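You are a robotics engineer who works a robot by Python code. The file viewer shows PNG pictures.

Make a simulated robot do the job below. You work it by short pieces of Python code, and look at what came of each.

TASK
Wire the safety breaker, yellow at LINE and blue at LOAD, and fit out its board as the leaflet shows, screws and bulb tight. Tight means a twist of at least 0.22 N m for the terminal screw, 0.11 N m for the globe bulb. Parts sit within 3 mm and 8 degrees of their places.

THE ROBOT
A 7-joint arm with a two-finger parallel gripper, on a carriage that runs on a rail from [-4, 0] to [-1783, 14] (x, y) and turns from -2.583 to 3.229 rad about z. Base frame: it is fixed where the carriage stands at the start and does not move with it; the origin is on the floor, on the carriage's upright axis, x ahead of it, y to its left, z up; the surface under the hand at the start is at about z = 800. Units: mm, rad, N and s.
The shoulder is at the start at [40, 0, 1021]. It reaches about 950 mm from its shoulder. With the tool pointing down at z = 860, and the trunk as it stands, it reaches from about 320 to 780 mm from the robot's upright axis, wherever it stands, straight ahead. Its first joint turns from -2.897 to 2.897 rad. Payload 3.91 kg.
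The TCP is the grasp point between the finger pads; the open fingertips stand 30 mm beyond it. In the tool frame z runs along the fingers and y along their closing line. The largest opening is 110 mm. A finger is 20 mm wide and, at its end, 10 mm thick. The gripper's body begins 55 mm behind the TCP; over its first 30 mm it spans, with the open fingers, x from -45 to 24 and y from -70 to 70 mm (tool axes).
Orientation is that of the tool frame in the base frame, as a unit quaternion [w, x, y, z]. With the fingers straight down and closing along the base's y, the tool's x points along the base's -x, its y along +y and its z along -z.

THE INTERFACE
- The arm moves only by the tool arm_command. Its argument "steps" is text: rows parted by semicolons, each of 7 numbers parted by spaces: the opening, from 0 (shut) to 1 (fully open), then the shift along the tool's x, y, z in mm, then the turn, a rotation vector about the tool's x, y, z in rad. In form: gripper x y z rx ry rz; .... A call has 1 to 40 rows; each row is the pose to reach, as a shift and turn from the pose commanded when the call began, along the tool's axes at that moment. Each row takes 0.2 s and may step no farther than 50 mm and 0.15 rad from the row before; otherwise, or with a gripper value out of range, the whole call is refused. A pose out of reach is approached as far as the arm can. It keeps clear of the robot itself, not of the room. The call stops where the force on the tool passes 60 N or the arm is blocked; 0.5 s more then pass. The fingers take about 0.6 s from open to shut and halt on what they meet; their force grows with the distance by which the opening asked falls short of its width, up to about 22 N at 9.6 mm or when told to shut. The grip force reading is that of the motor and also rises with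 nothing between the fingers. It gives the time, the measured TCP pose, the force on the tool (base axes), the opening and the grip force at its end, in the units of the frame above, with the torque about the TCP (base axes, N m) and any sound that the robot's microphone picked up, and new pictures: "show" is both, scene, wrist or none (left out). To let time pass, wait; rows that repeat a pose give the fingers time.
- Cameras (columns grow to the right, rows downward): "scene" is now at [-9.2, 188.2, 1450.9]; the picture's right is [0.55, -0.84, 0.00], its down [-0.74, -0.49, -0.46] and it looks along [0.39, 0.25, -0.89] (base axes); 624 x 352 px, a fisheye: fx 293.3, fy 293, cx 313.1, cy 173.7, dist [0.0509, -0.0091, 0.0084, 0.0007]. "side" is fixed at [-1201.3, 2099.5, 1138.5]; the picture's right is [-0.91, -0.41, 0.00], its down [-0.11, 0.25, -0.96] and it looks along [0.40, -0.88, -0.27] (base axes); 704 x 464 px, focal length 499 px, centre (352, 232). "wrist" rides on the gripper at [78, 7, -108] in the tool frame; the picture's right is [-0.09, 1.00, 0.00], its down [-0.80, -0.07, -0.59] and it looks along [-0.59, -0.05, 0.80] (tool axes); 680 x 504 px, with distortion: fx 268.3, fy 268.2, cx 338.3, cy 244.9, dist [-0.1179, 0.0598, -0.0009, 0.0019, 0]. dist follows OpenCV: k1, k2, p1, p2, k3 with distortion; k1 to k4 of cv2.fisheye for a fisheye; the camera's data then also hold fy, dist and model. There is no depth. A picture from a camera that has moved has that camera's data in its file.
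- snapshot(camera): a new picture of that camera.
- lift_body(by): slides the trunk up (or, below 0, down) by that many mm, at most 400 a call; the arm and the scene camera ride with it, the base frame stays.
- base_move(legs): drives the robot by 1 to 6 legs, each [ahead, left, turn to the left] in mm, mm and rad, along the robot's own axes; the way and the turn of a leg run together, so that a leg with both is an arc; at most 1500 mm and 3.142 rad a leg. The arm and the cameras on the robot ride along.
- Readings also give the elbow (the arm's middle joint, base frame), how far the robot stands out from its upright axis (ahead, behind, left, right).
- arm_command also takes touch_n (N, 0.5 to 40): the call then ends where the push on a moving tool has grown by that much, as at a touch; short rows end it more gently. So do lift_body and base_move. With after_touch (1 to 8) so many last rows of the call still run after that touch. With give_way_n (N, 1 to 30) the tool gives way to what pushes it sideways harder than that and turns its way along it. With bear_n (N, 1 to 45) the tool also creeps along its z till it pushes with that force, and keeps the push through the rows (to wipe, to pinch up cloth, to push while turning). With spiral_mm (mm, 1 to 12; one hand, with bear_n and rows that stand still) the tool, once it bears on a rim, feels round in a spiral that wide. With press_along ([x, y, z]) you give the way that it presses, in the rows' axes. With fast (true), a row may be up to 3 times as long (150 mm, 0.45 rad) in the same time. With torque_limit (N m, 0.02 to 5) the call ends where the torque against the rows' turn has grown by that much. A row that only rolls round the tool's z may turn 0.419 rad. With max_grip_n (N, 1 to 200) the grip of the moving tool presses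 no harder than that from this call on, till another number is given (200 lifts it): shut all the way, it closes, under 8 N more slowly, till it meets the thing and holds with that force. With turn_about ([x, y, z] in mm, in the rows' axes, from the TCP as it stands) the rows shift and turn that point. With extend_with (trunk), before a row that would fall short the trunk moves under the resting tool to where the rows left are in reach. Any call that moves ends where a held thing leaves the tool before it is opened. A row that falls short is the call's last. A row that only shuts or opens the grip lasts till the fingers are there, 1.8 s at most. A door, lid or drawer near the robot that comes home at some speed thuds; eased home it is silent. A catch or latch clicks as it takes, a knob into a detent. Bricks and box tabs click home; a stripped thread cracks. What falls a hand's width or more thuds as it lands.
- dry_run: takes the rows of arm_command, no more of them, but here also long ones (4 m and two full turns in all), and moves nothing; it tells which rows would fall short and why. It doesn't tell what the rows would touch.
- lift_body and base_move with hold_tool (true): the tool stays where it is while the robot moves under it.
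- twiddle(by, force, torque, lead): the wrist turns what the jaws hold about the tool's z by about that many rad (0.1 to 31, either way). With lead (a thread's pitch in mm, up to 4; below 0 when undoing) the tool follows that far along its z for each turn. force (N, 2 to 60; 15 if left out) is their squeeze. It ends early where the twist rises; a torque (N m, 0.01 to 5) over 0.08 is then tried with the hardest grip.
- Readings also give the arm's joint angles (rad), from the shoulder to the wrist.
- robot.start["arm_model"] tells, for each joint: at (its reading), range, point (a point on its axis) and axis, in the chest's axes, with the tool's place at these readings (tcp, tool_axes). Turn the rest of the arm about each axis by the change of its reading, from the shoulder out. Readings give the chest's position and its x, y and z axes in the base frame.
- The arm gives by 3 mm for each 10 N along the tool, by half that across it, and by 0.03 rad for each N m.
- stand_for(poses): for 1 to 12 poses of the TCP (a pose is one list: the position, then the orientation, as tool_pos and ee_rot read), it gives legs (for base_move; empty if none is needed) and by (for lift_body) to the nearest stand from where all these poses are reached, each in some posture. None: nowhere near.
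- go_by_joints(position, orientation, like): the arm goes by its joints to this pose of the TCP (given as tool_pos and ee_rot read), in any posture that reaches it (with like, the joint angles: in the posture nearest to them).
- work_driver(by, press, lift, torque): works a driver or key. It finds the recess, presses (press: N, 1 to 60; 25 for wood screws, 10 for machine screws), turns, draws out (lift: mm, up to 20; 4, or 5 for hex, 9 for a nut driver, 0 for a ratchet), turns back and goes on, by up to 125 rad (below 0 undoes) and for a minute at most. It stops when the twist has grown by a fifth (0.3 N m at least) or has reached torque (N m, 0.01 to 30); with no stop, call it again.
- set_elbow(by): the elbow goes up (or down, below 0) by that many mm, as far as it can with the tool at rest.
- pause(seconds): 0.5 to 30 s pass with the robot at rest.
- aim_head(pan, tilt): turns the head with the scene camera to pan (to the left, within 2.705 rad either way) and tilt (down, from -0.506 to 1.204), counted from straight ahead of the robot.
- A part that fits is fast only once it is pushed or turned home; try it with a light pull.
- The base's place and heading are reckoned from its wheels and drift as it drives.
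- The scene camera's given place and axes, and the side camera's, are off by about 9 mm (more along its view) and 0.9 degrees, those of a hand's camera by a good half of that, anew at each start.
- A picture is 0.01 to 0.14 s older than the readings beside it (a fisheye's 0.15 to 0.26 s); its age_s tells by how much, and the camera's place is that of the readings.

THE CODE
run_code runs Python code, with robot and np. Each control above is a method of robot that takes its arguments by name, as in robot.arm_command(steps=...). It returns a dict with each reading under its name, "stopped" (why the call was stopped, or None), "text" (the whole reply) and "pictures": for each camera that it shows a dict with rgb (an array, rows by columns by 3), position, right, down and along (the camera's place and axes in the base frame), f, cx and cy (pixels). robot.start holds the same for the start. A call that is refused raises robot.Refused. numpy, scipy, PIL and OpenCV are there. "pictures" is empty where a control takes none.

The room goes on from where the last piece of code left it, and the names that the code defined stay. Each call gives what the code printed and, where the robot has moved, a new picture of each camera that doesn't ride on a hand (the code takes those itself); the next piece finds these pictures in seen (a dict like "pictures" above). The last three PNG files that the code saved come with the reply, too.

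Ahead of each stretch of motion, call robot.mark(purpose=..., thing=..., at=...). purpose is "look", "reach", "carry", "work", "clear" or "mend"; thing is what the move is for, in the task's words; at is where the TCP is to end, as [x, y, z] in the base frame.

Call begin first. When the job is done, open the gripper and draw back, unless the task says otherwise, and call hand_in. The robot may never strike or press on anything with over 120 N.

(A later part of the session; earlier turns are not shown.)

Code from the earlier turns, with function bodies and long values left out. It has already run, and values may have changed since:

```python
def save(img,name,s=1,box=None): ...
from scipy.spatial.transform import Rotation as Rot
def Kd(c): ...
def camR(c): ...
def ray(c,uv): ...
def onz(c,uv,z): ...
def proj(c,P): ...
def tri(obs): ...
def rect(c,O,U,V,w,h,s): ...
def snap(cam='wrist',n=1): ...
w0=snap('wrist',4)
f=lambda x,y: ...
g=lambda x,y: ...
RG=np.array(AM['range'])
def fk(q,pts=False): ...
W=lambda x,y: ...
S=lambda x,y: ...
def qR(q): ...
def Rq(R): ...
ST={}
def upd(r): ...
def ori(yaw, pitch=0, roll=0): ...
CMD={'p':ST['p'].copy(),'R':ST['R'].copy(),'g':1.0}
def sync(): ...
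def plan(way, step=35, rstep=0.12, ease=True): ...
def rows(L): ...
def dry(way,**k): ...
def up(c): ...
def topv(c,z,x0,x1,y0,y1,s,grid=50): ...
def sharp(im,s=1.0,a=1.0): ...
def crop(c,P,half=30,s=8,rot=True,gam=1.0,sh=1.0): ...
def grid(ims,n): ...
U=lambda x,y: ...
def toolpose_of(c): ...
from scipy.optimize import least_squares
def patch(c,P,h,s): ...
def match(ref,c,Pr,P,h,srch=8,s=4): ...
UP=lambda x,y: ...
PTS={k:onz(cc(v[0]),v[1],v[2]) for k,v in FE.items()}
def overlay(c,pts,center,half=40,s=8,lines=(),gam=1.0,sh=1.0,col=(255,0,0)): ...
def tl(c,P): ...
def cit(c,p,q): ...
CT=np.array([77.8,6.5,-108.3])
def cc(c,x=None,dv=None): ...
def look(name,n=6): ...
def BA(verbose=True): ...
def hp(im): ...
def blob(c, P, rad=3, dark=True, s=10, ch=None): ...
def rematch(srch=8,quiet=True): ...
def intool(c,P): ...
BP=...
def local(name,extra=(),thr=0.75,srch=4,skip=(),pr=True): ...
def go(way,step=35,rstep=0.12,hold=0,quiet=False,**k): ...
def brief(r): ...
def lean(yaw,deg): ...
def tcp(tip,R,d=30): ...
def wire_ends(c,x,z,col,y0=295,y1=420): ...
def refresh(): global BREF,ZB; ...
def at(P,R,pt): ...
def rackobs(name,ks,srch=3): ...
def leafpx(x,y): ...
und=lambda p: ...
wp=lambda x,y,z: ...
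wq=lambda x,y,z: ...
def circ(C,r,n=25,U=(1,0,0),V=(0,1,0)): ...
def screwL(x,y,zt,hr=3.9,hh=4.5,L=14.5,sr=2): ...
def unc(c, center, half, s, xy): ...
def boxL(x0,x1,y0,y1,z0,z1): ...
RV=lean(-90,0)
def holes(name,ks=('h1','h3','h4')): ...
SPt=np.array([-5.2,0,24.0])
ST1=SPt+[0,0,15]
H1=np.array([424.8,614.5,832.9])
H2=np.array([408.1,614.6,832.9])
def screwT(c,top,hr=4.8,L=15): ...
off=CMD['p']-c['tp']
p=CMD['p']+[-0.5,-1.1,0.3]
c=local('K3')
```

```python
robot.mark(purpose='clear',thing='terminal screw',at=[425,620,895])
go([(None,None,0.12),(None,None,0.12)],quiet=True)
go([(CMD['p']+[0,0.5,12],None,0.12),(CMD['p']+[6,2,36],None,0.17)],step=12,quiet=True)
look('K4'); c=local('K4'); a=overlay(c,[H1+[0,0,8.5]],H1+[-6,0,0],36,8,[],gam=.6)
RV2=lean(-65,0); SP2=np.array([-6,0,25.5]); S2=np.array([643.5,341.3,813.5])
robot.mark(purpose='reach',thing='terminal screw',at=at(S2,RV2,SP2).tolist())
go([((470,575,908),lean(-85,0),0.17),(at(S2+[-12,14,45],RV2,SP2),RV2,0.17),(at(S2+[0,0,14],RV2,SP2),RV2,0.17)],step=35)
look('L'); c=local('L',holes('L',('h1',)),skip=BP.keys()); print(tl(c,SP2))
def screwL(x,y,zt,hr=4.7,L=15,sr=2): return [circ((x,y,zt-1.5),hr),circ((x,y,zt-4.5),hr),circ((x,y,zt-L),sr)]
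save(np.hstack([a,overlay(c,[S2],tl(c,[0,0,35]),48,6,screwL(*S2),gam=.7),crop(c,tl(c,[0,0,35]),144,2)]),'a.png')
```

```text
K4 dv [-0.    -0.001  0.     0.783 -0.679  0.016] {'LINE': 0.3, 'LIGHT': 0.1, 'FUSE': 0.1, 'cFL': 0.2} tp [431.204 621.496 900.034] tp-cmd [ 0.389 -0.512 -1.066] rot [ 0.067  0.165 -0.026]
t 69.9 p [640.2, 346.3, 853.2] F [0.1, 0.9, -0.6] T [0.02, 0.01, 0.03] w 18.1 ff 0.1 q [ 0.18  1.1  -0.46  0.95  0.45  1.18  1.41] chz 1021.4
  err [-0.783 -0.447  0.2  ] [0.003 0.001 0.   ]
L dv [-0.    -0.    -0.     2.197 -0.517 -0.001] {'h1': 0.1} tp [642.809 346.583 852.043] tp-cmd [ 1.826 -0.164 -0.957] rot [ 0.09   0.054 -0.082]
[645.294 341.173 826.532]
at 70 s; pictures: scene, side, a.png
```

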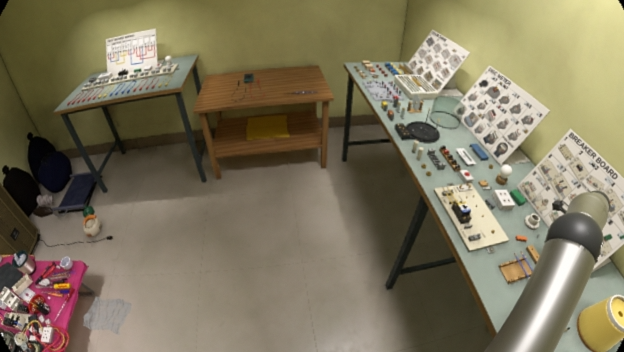

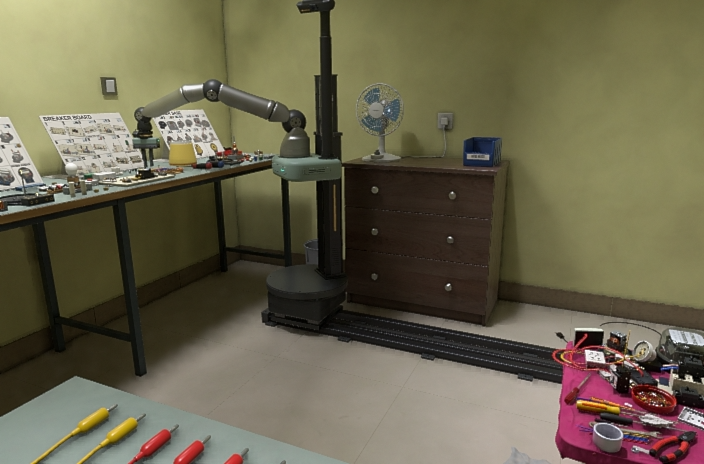

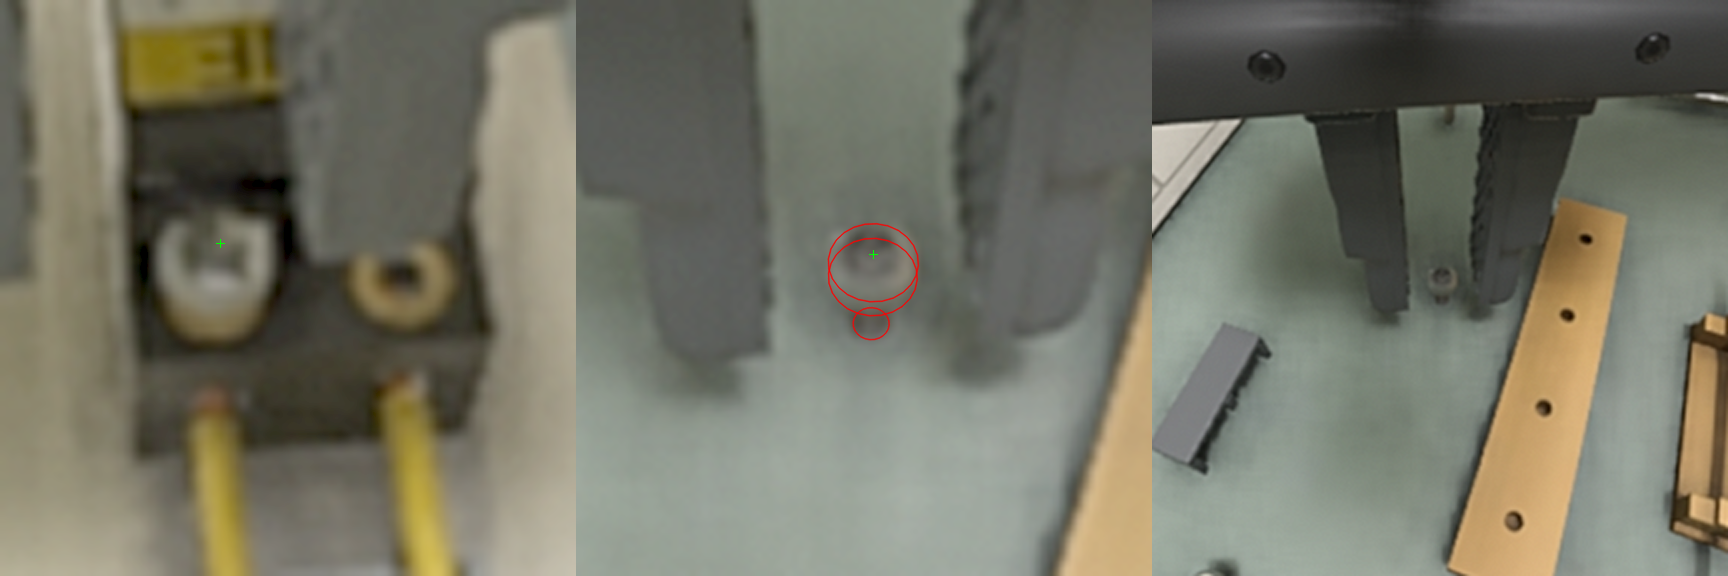

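```python
PTS['h2']=(2*PTS['h1']+PTS['h3']*2)/4
c=local('L',holes('L',('h1','h2','h3','h4')),skip=BP.keys()); print(tl(c,SP2))
def pick_px(c,P,half,s,xy): return unc(c,P,half,s,xy)
ims=[overlay(cc(v),[S2],S2-[0,0,5],16,14,screwL(*S2),gam=.8) for v in ['L','J','E','F']]
save(grid(ims,4),'a.png')
```

```text
L dv [-0.001 -0.    -0.003  1.823 -0.578  0.621] {'h1': 0.6, 'h2': 0.3, 'h3': 0.3, 'h4': 0.2} tp [642.435 346.522 852.664] tp-cmd [ 1.452 -0.224 -0.336] rot [ 0.062  0.063 -0.264]
[644.899 341.092 827.156]
at 70 s; pictures: a.png
```

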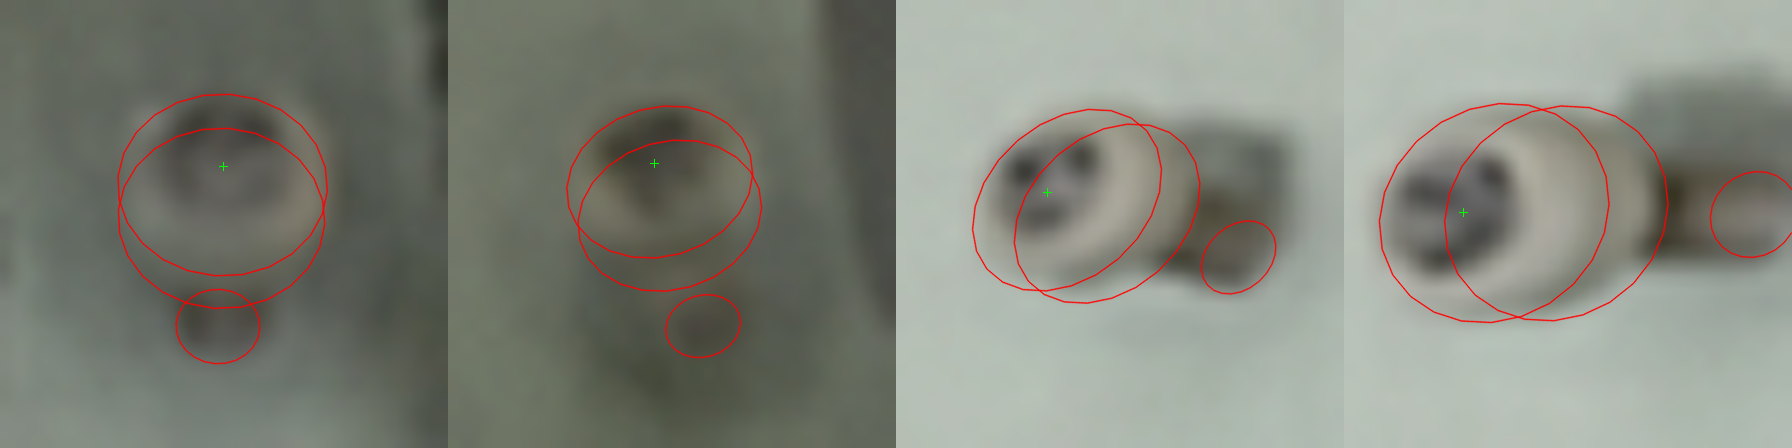

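```python
S2=np.array([643.3,341.2,813.5]); SP2=np.array([-6,0,25.])
off=CMD['p']-c['tp']; pg=at(S2,RV2,SP2)+off
go([(pg+[0,0,6],RV2,0.14),(pg,RV2,0.13)],step=7,quiet=True)
look('L2'); c=local('L2',holes('L2',('h1','h2','h3','h4')),skip=BP.keys()); print(intool(c,S2))
save(overlay(c,[S2],tl(c,[0,0,30]),36,8,screwL(*S2),gam=.6),'a.png')
```

```text
L2 dv [-0.    -0.    -0.007  1.263  0.862  0.27 ] {'h1': 0.6, 'h2': 0.4, 'h3': 0.2, 'h4': 0.2} tp [640.947 346.515 839.131] tp-cmd [ 1.615 -0.356  0.295] rot [-0.011  0.042 -0.44 ]
[-5.816 -0.03  25.63 ]
at 71 s; pictures: scene, side, a.png
```

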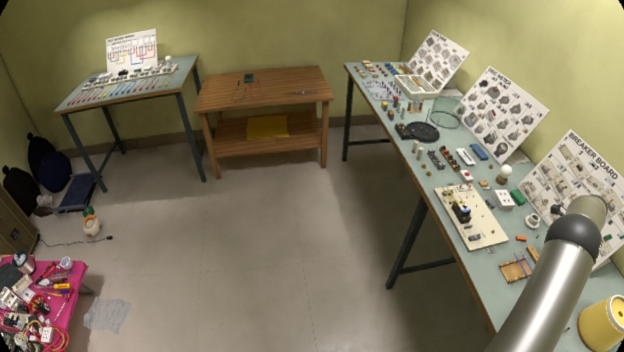

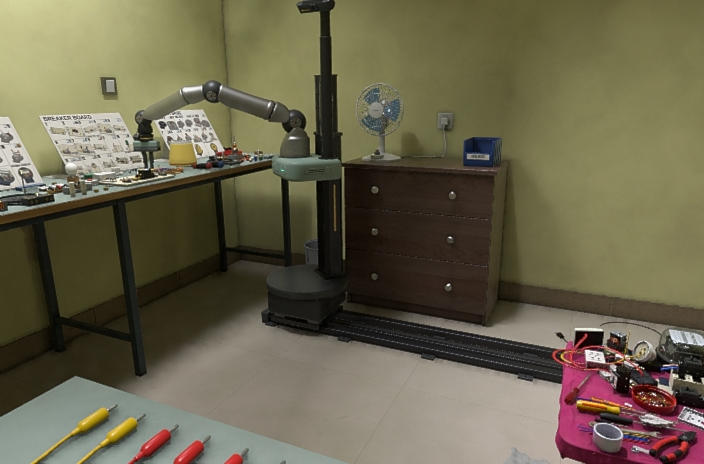

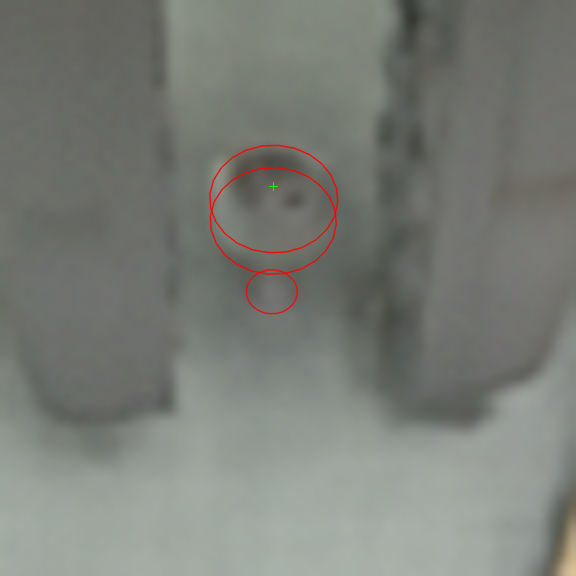

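```python
p=CMD['p']+RV2@np.array([1.1,0,0.9])
go([(p,None,0.13),(p,None,0),(p,None,0)])
SPt=np.array([-6.9,0,24.8]); ST1=SPt+[0,0,15]; RV3=lean(-61,0)
robot.mark(purpose='carry',thing='terminal screw',at=at(H2,RV3,ST1).tolist())
go([(CMD['p']+[0,0,18],None,0)],step=10,quiet=True)
go([(at((615,380,850),RV3,ST1),RV3,0),(at((450,605,870),RV3,ST1),RV3,0),(at((420,620,866),RV3,ST1),RV3,0),(at(H2+[0,1,22],RV3,ST1),RV3,0),(at(H2+[0,0.8,10],RV3,ST1),RV3,0)],step=30)
look('M'); c=local('M'); print(tl(c,ST1)-H2)
def screwT(c,top,hr=4.7,L=15): return [tl(c,circ(top+[0,0,2],hr)),tl(c,circ(top+[0,0,4.5],hr)),tl(c,circ(top+[0,0,L],2))]
def showS(c,s=9): save(np.hstack([overlay(c,[H1,H2],tl(c,[-3,0,36]),36,s,screwT(c,SPt)+[circ(H,2.2) for H in HS],gam=.55),crop(c,tl(c,[-3,0,36]),36,s,gam=.55)]),'a.png')
HS=[H1,H2]; showS(c)
```

```text
t 71.7 p [638.6, 348.1, 837.7] F [-0.2, 0.4, -0.5] T [0.02, 0.02, -0.02] w 8.1 ff 22.2 q [ 0.18  1.11 -0.46  0.97  0.45  1.15  1.4 ] chz 1021.3
  > mean force: [0.11, 0.24, 0.58]
  err [-0.27   0.23  -0.236] [0.003 0.001 0.   ]
t 76.0 p [404.4, 620.7, 882.4] F [-0.5, 0.4, -0.3] T [-0.02, -0.02, 0.01] w 8.1 ff 22.1 q [-0.33  1.1  -0.47  0.85  0.44  1.27  1.89] chz 1021.0
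  err [-0.376 -0.747 -0.3  ] [0. 0. 0.]
M dv [-0.001  0.    -0.001 -1.227 -0.623 -0.412] {'LINE': 0.3, 'LIGHT': 0.2, 'FUSE': 0.2} tp [404.6   620.905 881.538] tp-cmd [-0.176 -0.541 -1.162] rot [-0.133 -0.024  0.01 ]
[-0.158  0.167  8.853]
at 76 s; pictures: scene, side, a.png
```

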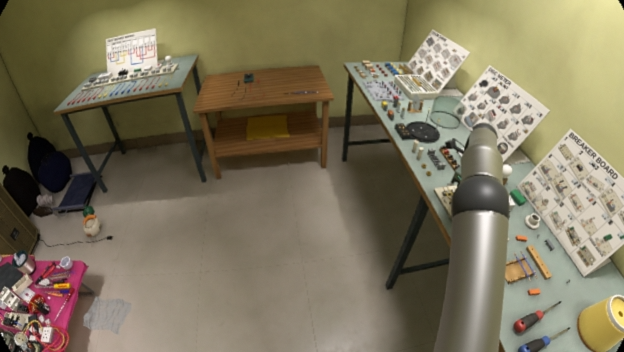

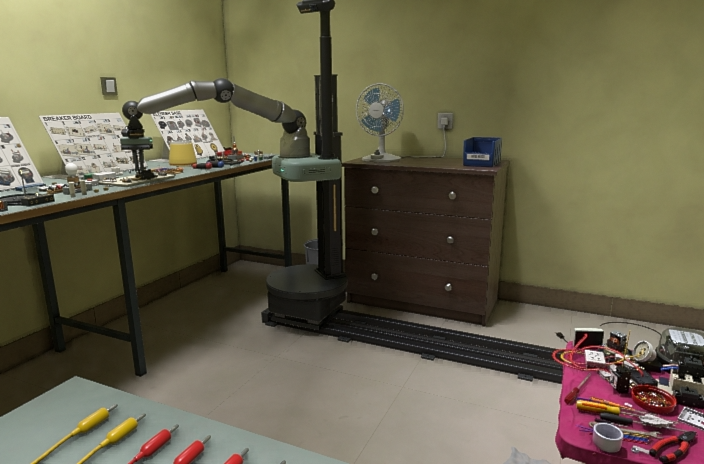

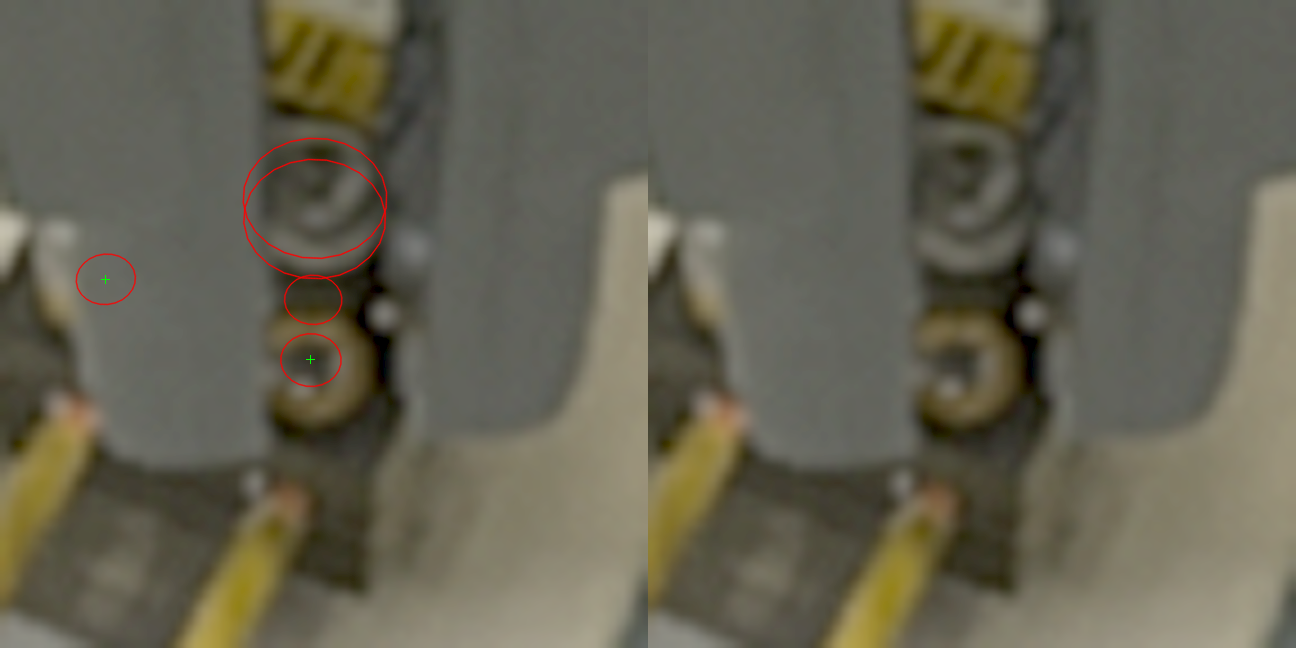

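```python
SPt=np.array([-7.7,0,24.8]); ST1=SPt+[0,0,15]
robot.mark(purpose='work',thing='terminal screw',at=at(H2-[0,0,6],RV3,ST1).tolist())
off=CMD['p']-c['tp']+RV3@np.array([0.3,0,0])
r=go([(at(H2+[0,0,3],RV3,ST1)+off,None,0),(at(H2+[0,0,-9],RV3,ST1)+off,None,0)],step=1.5,touch_n=3)
look('M2',12); c=local('M2'); print(tl(c,ST1)-H2); showS(c)
```

```text
t 78.6 p [403.9, 621.9, 872.7] F [0.7, -0.6, 0.1] T [0.03, -0.01, 0.02] w 8.1 ff 22.6 q [-0.33  1.11 -0.47  0.85  0.44  1.25  1.89] chz 1021.0
  > stopped in row 10: the force on the tool changed by as much as was asked; the commanded pose now lies on the row's line, as far along as the tool got
  err [-0.522 -0.252  0.   ] [0. 0. 0.]
M2 dv [-0.     0.    -0.001 -0.907 -0.185 -0.723] {'LINE': 0.3, 'LIGHT': 0.1, 'FUSE': 0.2} tp [405.117 621.852 871.921] tp-cmd [ 0.695 -0.3   -0.779] rot [-0.113 -0.038 -0.013]
[ 0.752  0.425 -0.763]
at 79 s; pictures: scene, side, a.png
```

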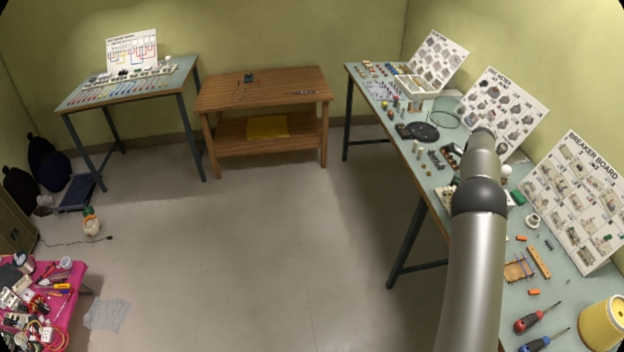

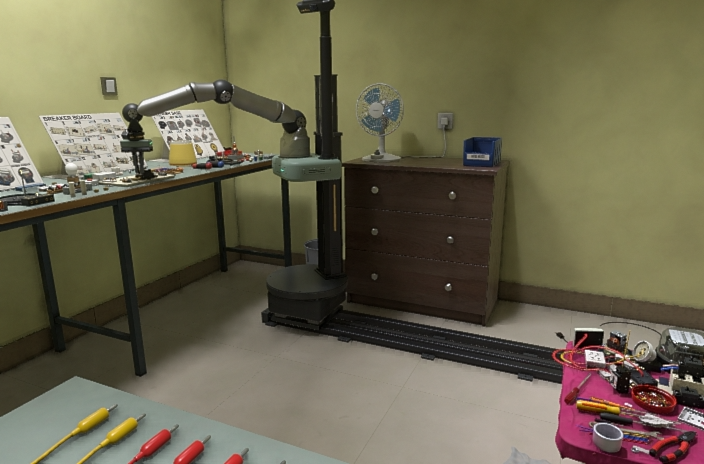

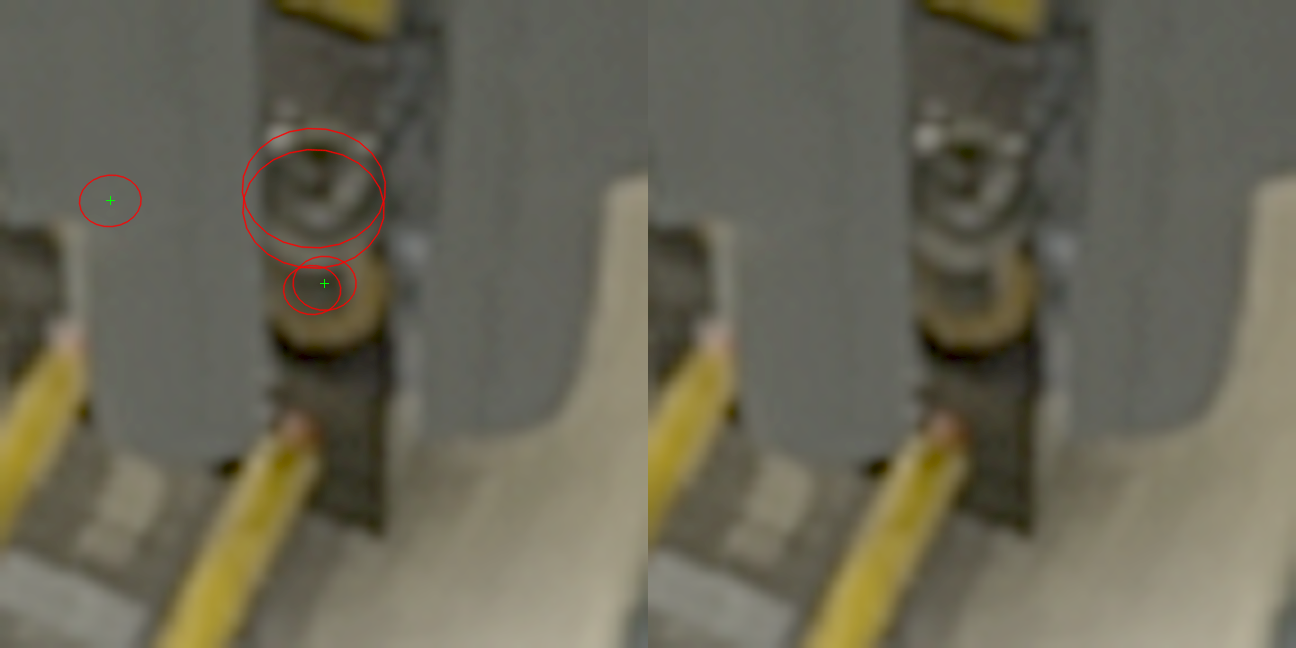

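```python
p=CMD['p']+RV3@np.array([0.2,-0.9,-0.3])
r=go([(p,None,0),(p+[0,0,-9],None,0)],step=1.2,touch_n=3)
look('M3',8); c=local('M3'); print(tl(c,ST1)-H2); showS(c,7)
```

```text
t 80.7 p [403.9, 621.8, 865.7] F [0.7, 0.3, -0.7] T [0.0, 0.0, 0.03] w 8.1 ff 22.4 q [-0.33  1.12 -0.46  0.86  0.44  1.24  1.89] chz 1021.0
  > stopped in row 8: the force on the tool changed by as much as was asked; the commanded pose now lies on the row's line, as far along as the tool got
  err [ 0.363 -0.093  0.   ] [0. 0. 0.]
M3 dv [-0.001  0.    -0.001 -1.201 -0.487 -0.51 ] {'LINE': 0.3, 'LIGHT': 0.2, 'FUSE': 0.2} tp [404.452 621.32  865.598] tp-cmd [ 0.915 -0.573 -0.102] rot [-0.187 -0.009 -0.017]
[ 0.065 -0.158 -7.079]
at 81 s; pictures: scene, side, a.png
```

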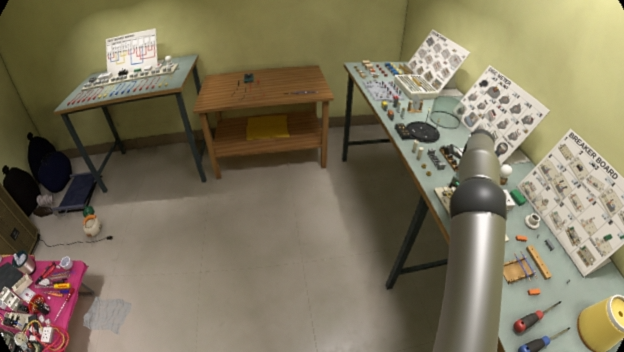

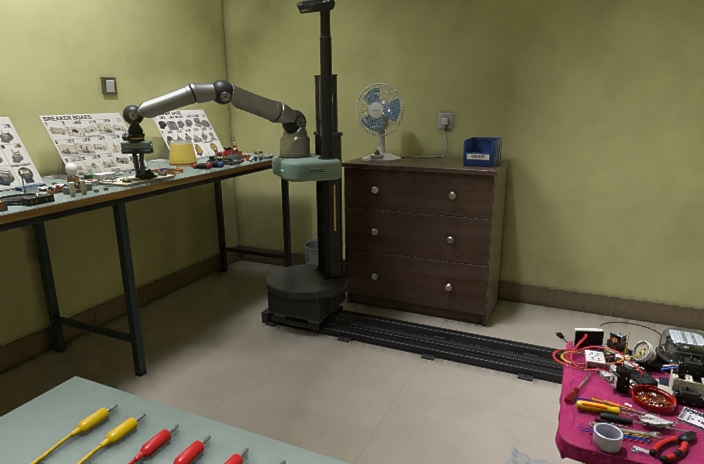

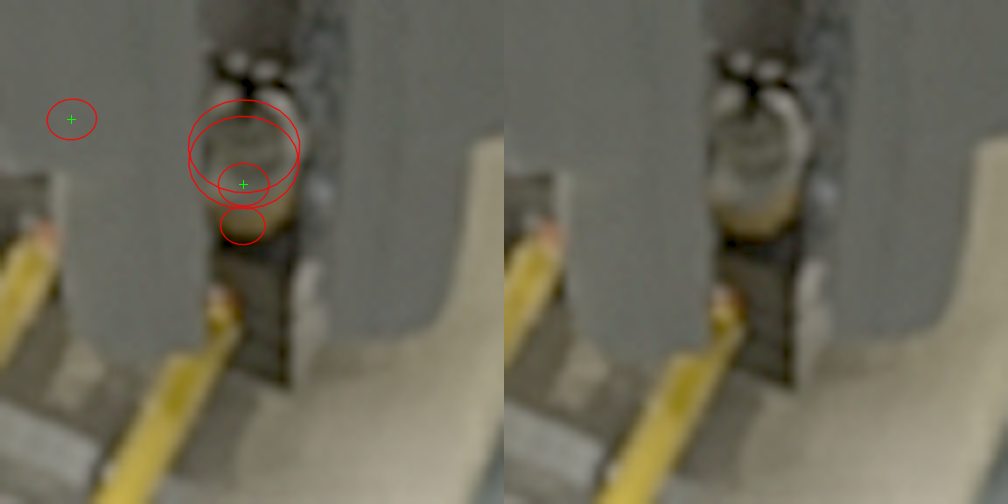

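```python
robot.mark(purpose='clear',thing='terminal screw',at=[405,622,910])
go([(None,None,0.115),(None,None,0.115)],quiet=True)
go([(CMD['p']+[0,0.3,18],None,0.115),(CMD['p']+[0,0,48],None,0.4)],step=12,quiet=True)
look('M4'); c=local('M4'); a=crop(c,H1+[-8,0,0],36,8,gam=.6)
save(a,'a.png')
save(np.hstack([topv(cc(v),813,330,620,95,245,3,10 if 0 else 50) for v in ['B','w1','B2']]),'b.png')
```

```text
M4 dv [-0.     0.     0.003 -0.242  0.745 -0.556] {'LINE': 0.5, 'LAMP': 0.2, 'LIGHT': 0.0, 'FUSE': 0.1, 'cFL': 0.2} tp [403.241 621.493 914.805] tp-cmd [-0.296 -0.4    1.105] rot [-0.117 -0.05   0.07 ]
at 83 s; pictures: scene, side, a.png, b.png
```

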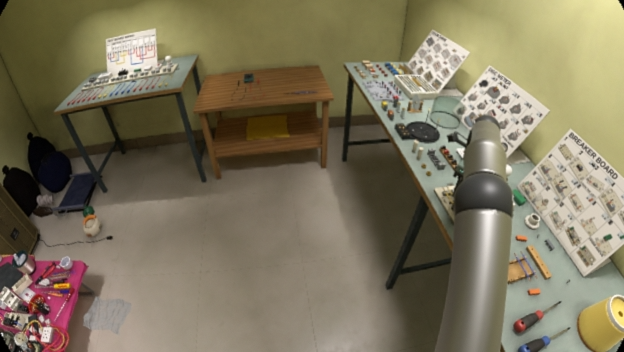

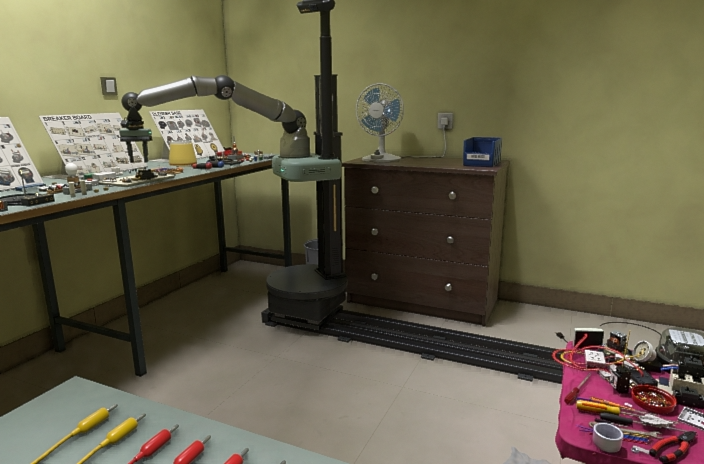

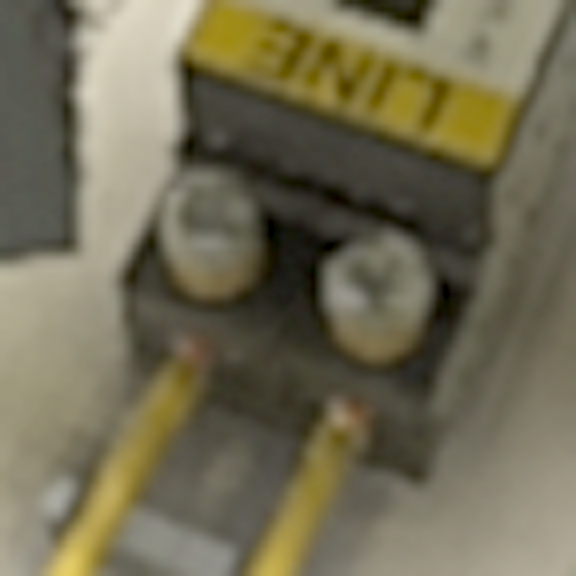

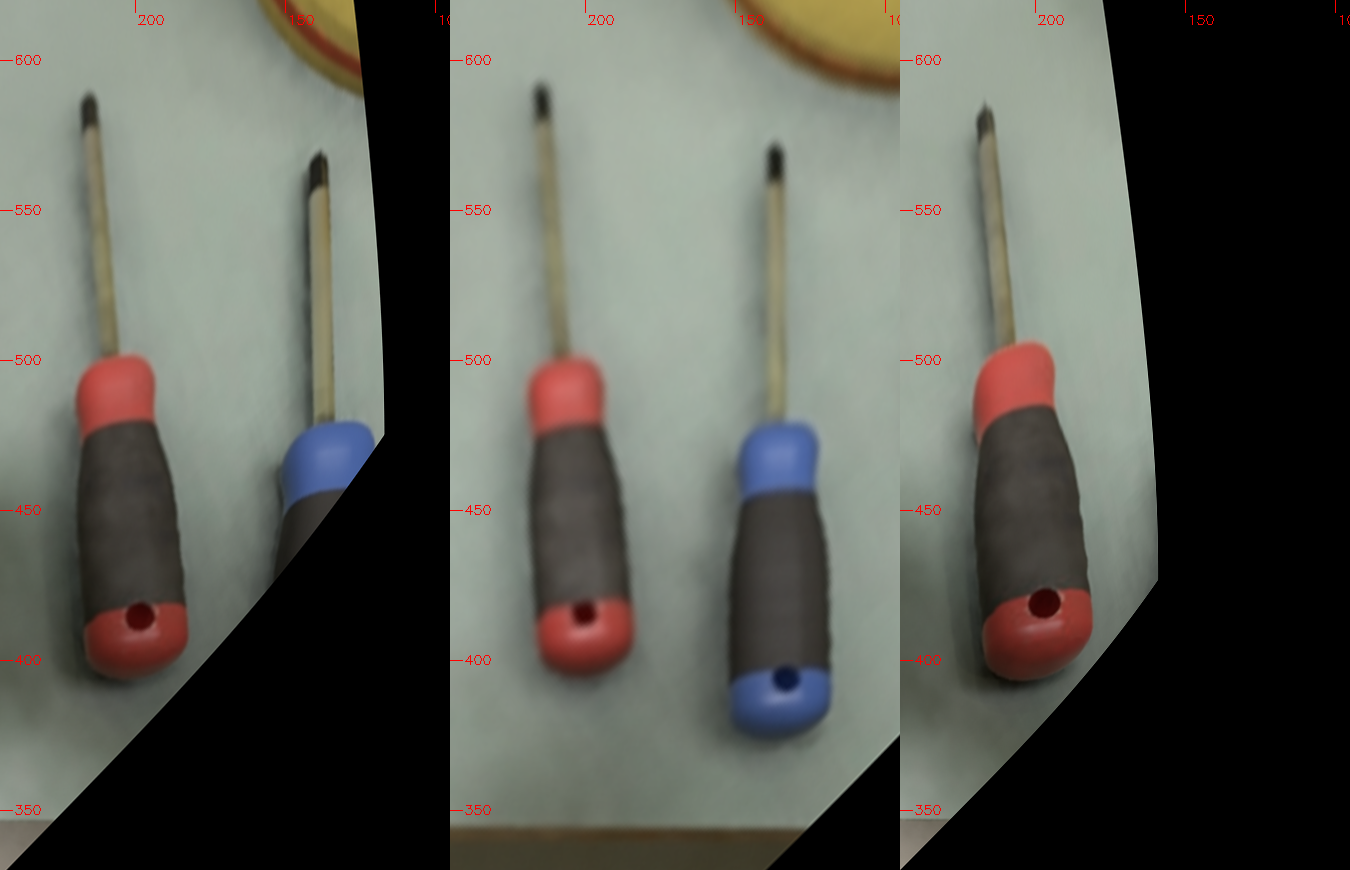

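```python
RT=np.array([596,213.5,804]); BT=np.array([576,134,804])
ims=[]
for v,P in [('B2',RT),('B',RT),('w0',RT),('B',BT),('w0',BT),('w1',BT)]:
    c=cc(v) if v!='w0' else w0
    ims.append(rect(dict(c,rgb=sharp(c['rgb'])),(P[0]+12,P[1]+12,P[2]),(0,-1,0),(-1,0,0),24,45,12))
save(np.hstack(ims),'a.png')
def tp_px(v,x,y,z=813): return proj(cc(v),(620-y/3,245-x/3,z))
print('red tip',tri([(cc('B'),tp_px('B',89,94)),(cc('w1'),tp_px('w1',92,84)),(cc('B2'),tp_px('B2',85,104))]))
print('red black',tri([(cc('B'),tp_px('B',90,126)),(cc('w1'),tp_px('w1',93,121)),(cc('B2'),tp_px('B2',87,137))]))
print('red hole',tri([(cc('B'),tp_px('B',140,616)),(cc('w1'),tp_px('w1',135,612)),(cc('B2'),tp_px('B2',144,602))]))
print('blue tip',tri([(cc('B'),tp_px('B',320,152)),(cc('w1'),tp_px('w1',325,143))]))
print('blue black',tri([(cc('B'),tp_px('B',319,188)),(cc('w1'),tp_px('w1',325,180))]))
print('edge',onz(cc('B'),tp_px('B',20,820),799),onz(cc('w1'),tp_px('w1',20,826),799),onz(cc('w1'),tp_px('w1',330,828),799))
```

```text
red tip (array([597.336, 213.936, 806.064]), [array([-0. ,  0.5]), array([0.4, 0.1]), array([-1. , -0.8])])
red black (array([584.29 , 213.724, 807.191]), [array([ 0.1, -0. ]), array([0.3, 0.3]), array([-1. , -0.4])])
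red hole (array([410.138, 203.308, 828.936]), [array([-0.5,  0.8]), array([0.3, 0.2]), array([-0.7, -1.9])])
blue tip (array([578.177, 133.692, 804.933]), [array([0.3, 0.4]), array([-0.1, -0.2])])
blue black (array([566.076, 133.636, 804.436]), [array([0.1, 0.2]), array([-0. , -0.1])])
edge [346.622 236.625 799.   ] [347.145 237.173 799.   ] [346.455 130.155 799.   ]
at 83 s; pictures: a.png
```

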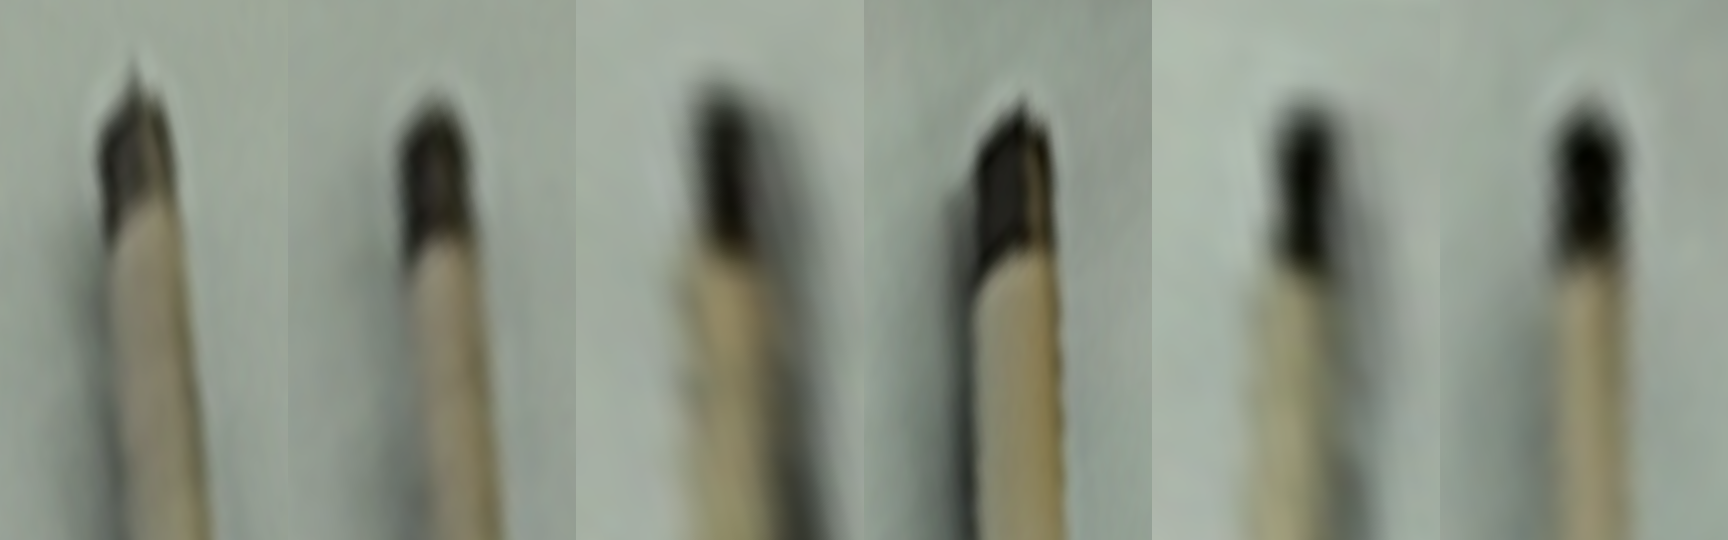

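```python
def ik(p,R,qs,dz=0,wq=None,qref=None,cp=None,cR=None):
    cp=(ST['cp'] if cp is None else cp)+np.array([0,0,dz]); cR=ST['cR'] if cR is None else cR
    pt=cR.T@(np.array(p)-cp); Rt=cR.T@R; qref=qs if qref is None else qref
    def res(q):
        a,b=fk(q); return np.r_[(a-pt),300*Rot.from_matrix(b@Rt.T).as_rotvec(),0.5*(q-qref)]
    s=least_squares(res,np.clip(qs,RG[:,0]+1e-3,RG[:,1]-1e-3),bounds=(RG[:,0],RG[:,1])); q=s.x
    P=[cR@x+cp for x in fk(q,True)[2]]
    return q,np.linalg.norm(s.fun[:6]),P
print(ik(ST['p'],ST['R'],ST['q'])[:2],ST['q'])
DAX=np.array([1,-0.008,-0.053]); DAX/=np.linalg.norm(DAX); DP=np.array([396,135.2,815.2])
RD=ori(-0.008,np.pi/2-0.053); print(RD[:,2])
for dz in (0,120):
    for roll,q7 in ((0,0),(np.pi,2.5),(np.pi,-2.5)):
        R=ori(-0.008,np.pi/2-0.053,roll)
        q,e,P=ik(DP,R,np.array([0.3,1.2,0,2.3,0,-1.7,q7]),dz); print(dz,roll,np.round(q,2),round(e,1),'elbow',P[3].round(),'wrist',P[5].round())
```

```text
(array([-0.331,  1.063, -0.472,  0.833,  0.423,  1.317,  1.898]), np.float64(2.518439849876681e-05)) [-0.332  1.065 -0.473  0.827  0.422  1.321  1.901]
[ 0.999 -0.008 -0.053]
0 0 [ 0.11  1.15 -0.13  2.57  0.74 -1.88  0.47] 5.9 elbow [ 295.  274. 1142.] wrist [194. 140. 821.]
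0 3.141592653589793 [ 0.73  1.09  0.33  2.57  0.34 -2.01  3.  ] 32.7 elbow [ 376.   87. 1163.] wrist [217. 142. 843.]
0 3.141592653589793 [-0.1   1.19 -0.28  2.57  0.82 -1.74 -2.53] 5.9 elbow [ 246.  324. 1128.] wrist [194. 140. 821.]
120 0 [ 0.22  1.48 -0.04  2.3   0.71 -2.01  0.43] 0.0 elbow [ 335.  255. 1136.] wrist [191. 137. 826.]
120 3.141592653589793 [ 1.47  1.89  0.58  2.3  -0.71 -2.01  2.03] 0.0 elbow [ 324. -156.  992.] wrist [191. 137. 826.]
120 3.141592653589793 [ 0.22  1.48 -0.04  2.3   0.71 -2.01 -2.71] 0.0 elbow [ 335.  255. 1136.] wrist [191. 137. 826.]
at 83 s; pictures: none, as the robot has not moved
```

```python
robot.mark(purpose='reach',thing='screwdriver',at=DP.tolist())
r=upd(robot.lift_body(by=120)); brief(r); print(r['trunk travel left (down, up)']); sync()
wy=[((420,330,990),ori(-0.3,0.1),0.5),((440,150,940),ori(-0.008,np.radians(25)),0.5),((400,135,885),ori(-0.008,np.radians(60)),0.5),((385,135.3,850),RD,0.5),((385,135.3,816),RD,0.5),(DP,RD,0.5)]
r=dry(wy,step=45,rstep=.14)
```

```text
t 85.0 p [402.8, 622.0, 1033.1] F [0.3, 0.9, 0.7] T [0.03, -0.04, 0.03] w 44.5 ff 0.1 q [-0.33  1.07 -0.47  0.83  0.42  1.32  1.9 ] chz 1140.2
[-585.0, 5.0]
23 would fall short: row 15, 16, 17, 18, 19, 20, 21, 22 (row 15: joint 4 at its end (1 is at the shoulder); short by 3.0 mm and 0.017 rad; another posture of the arm reaches the last pose; with extend_with the robot looks for a place from which the rows are in reach)
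at 85 s; pictures: scene, side
```

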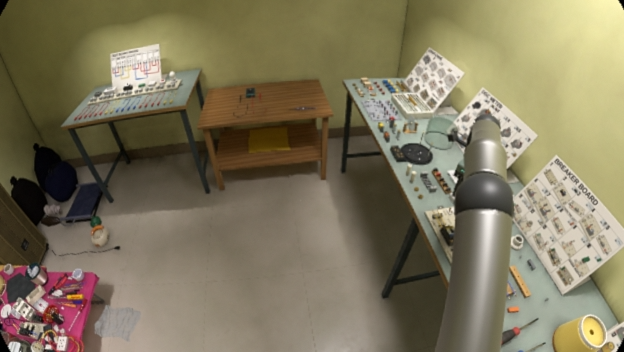

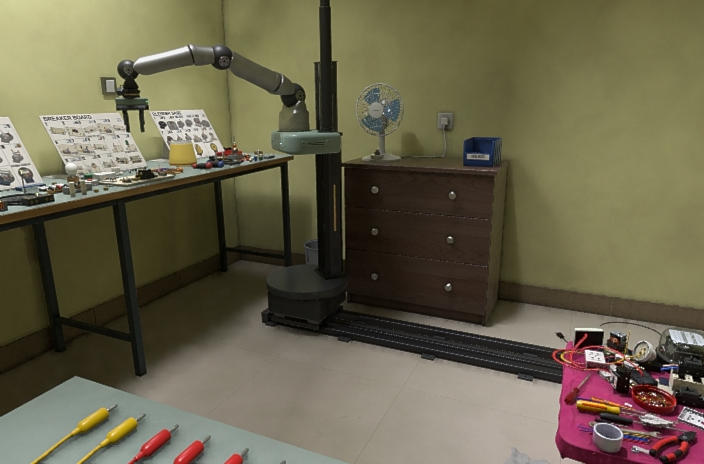

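```python
def simpath(way,step=45,rstep=.14,show=True):
    q=ST['q'].copy(); 
    for i,(p,R,g) in enumerate(plan(way,step,rstep)):
        q,e,P=ik(p,R,q)
        if show: print(i+1,p.round(),np.round(q,2),round(e,1),'cam',(p+R@CT).round())
Y0=-0.008; D=np.radians
wy=[((430,330,990),ori(-0.3,0.1),0.5),((470,150,920),ori(Y0,D(25)),0.5),((440,135,865),ori(Y0,D(58)),0.5),((415,135.3,843),ori(Y0,D(76)),0.5),((392,135.3,828),RD,0.5),((390,135.3,816),RD,0.5),(DP,RD,0.5)]
r=dry(wy,step=45,rstep=.14)
simpath(wy)
```

```text
24 every row is in reach
1 [ 407.  580. 1027.] [-0.34  0.96 -0.46  1.07  0.38  1.19  1.73] 0.0 cam [ 366.  649. 1134.]
2 [ 411.  539. 1021.] [-0.33  0.87 -0.45  1.26  0.35  1.09  1.57] 0.0 cam [ 361.  603. 1127.]
3 [ 414.  497. 1015.] [-0.31  0.8  -0.44  1.42  0.32  0.99  1.41] 0.0 cam [ 357.  556. 1119.]
4 [ 418.  455. 1008.] [-0.28  0.73 -0.42  1.56  0.28  0.9   1.27] 0.0 cam [ 354.  509. 1112.]
5 [ 422.  413. 1002.] [-0.23  0.67 -0.4   1.68  0.25  0.81  1.12] 0.0 cam [ 351.  461. 1105.]
6 [426. 372. 996.] [-0.17  0.62 -0.38  1.79  0.22  0.73  0.97] 0.0 cam [ 349.  412. 1097.]
7 [430. 330. 990.] [-0.1   0.58 -0.36  1.89  0.19  0.65  0.81] 0.0 cam [ 348.  362. 1090.]
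8 [438. 294. 976.] [-0.07  0.56 -0.37  1.99  0.15  0.51  0.73] 0.0 cam [ 347.  322. 1070.]
9 [446. 258. 962.] [-0.02  0.55 -0.37  2.08  0.11  0.36  0.65] 0.0 cam [ 348.  282. 1049.]
10 [454. 222. 948.] [ 0.06  0.55 -0.35  2.16  0.07  0.21  0.57] 0.0 cam [ 349.  241. 1028.]
11 [462. 186. 934.] [ 0.16  0.57 -0.33  2.22  0.01  0.05  0.5 ] 0.0 cam [ 351.  199. 1007.]
12 [470. 150. 920.] [ 0.26  0.59 -0.3   2.28 -0.07 -0.12  0.45] 0.0 cam [354. 157. 985.]
13 [464. 147. 909.] [ 0.17  0.65 -0.38  2.35  0.01 -0.33  0.43] 0.0 cam [341. 154. 960.]
14 [458. 144. 898.] [ 0.11  0.72 -0.41  2.41  0.09 -0.54  0.42] 0.0 cam [330. 152. 935.]
15 [452. 141. 887.] [ 0.08  0.8  -0.41  2.45  0.17 -0.75  0.43] 0.0 cam [321. 149. 909.]
16 [446. 138. 876.] [ 0.05  0.91 -0.4   2.48  0.25 -0.96  0.45] 0.0 cam [313. 146. 883.]
17 [440. 135. 865.] [ 0.03  1.02 -0.37  2.48  0.35 -1.16  0.49] 0.0 cam [307. 143. 856.]
18 [432. 135. 858.] [-0.    1.12 -0.34  2.48  0.45 -1.31  0.52] 0.0 cam [300. 143. 835.]
19 [423. 135. 850.] [-0.02  1.22 -0.31  2.46  0.57 -1.46  0.56] 0.0 cam [295. 143. 814.]
20 [415. 135. 843.] [-0.04  1.31 -0.27  2.43  0.68 -1.58  0.59] 0.0 cam [291. 143. 794.]
21 [404. 135. 836.] [-0.05  1.4  -0.23  2.39  0.79 -1.7   0.62] 0.0 cam [285. 143. 775.]
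22 [392. 135. 828.] [-0.07  1.48 -0.2   2.34  0.9  -1.8   0.65] 0.0 cam [280. 143. 756.]
23 [390. 135. 816.] [-0.06  1.52 -0.19  2.31  0.91 -1.8   0.65] 0.0 cam [278. 143. 744.]
24 [396. 135. 815.] [-0.06  1.51 -0.2   2.3   0.9  -1.79  0.65] 0.0 cam [284. 143. 743.]
at 85 s; pictures: scene, side
```

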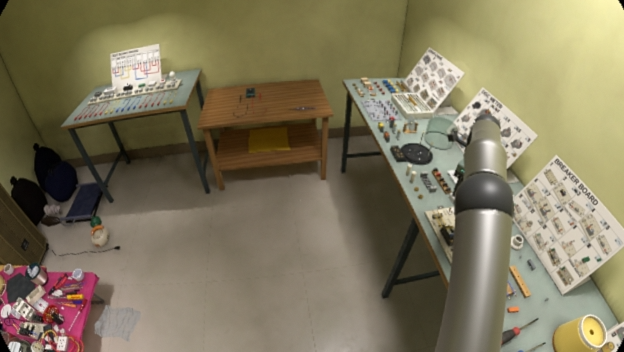

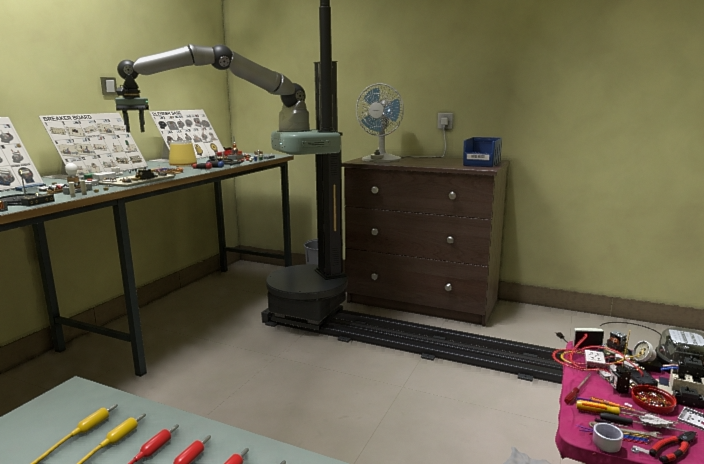

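```python
go([((430,330,990),ori(-0.3,0.1),0.5),((465,145,922),ori(Y0,D(16)),0.5)],step=40)
c=look('N')
def driverL(rear,ax,prof=((0,8),(5,13),(15,16),(50,16),(82,12.5),(100,12),(104,8),(104.1,3),(192,3),(204,0.5)),side=None):
    ax=np.array(ax,float); L=[]
    for sg in (1,-1):
        pts=[]
        for s,r in prof:
            P=np.array(rear)+s*ax; n=np.cross(ax,P-side); n/=np.linalg.norm(n); pts.append(P+sg*r*n)
        L.append(pts)
    return L
REAR=DP-21.5*DAX
save(np.hstack([overlay(cc(v),[],REAR+105*DAX,h,s,driverL(REAR,DAX,side=cc(v)['position']),gam=.8) for v,h,s in [('N',150,3),('w1',90,5)]]),'a.png')
```

```text
t 88.3 p [464.3, 145.2, 925.8] F [0.2, 0.4, -0.3] T [0.0, -0.01, 0.03] w 54.7 ff 0.1 q [ 0.41  0.56 -0.18  2.21  0.1   0.11  0.22] chz 1140.2
  err [-0.7  0.2  3.8] [ 0.001  0.002 -0.002]
at 88 s; pictures: scene, side, a.png
```

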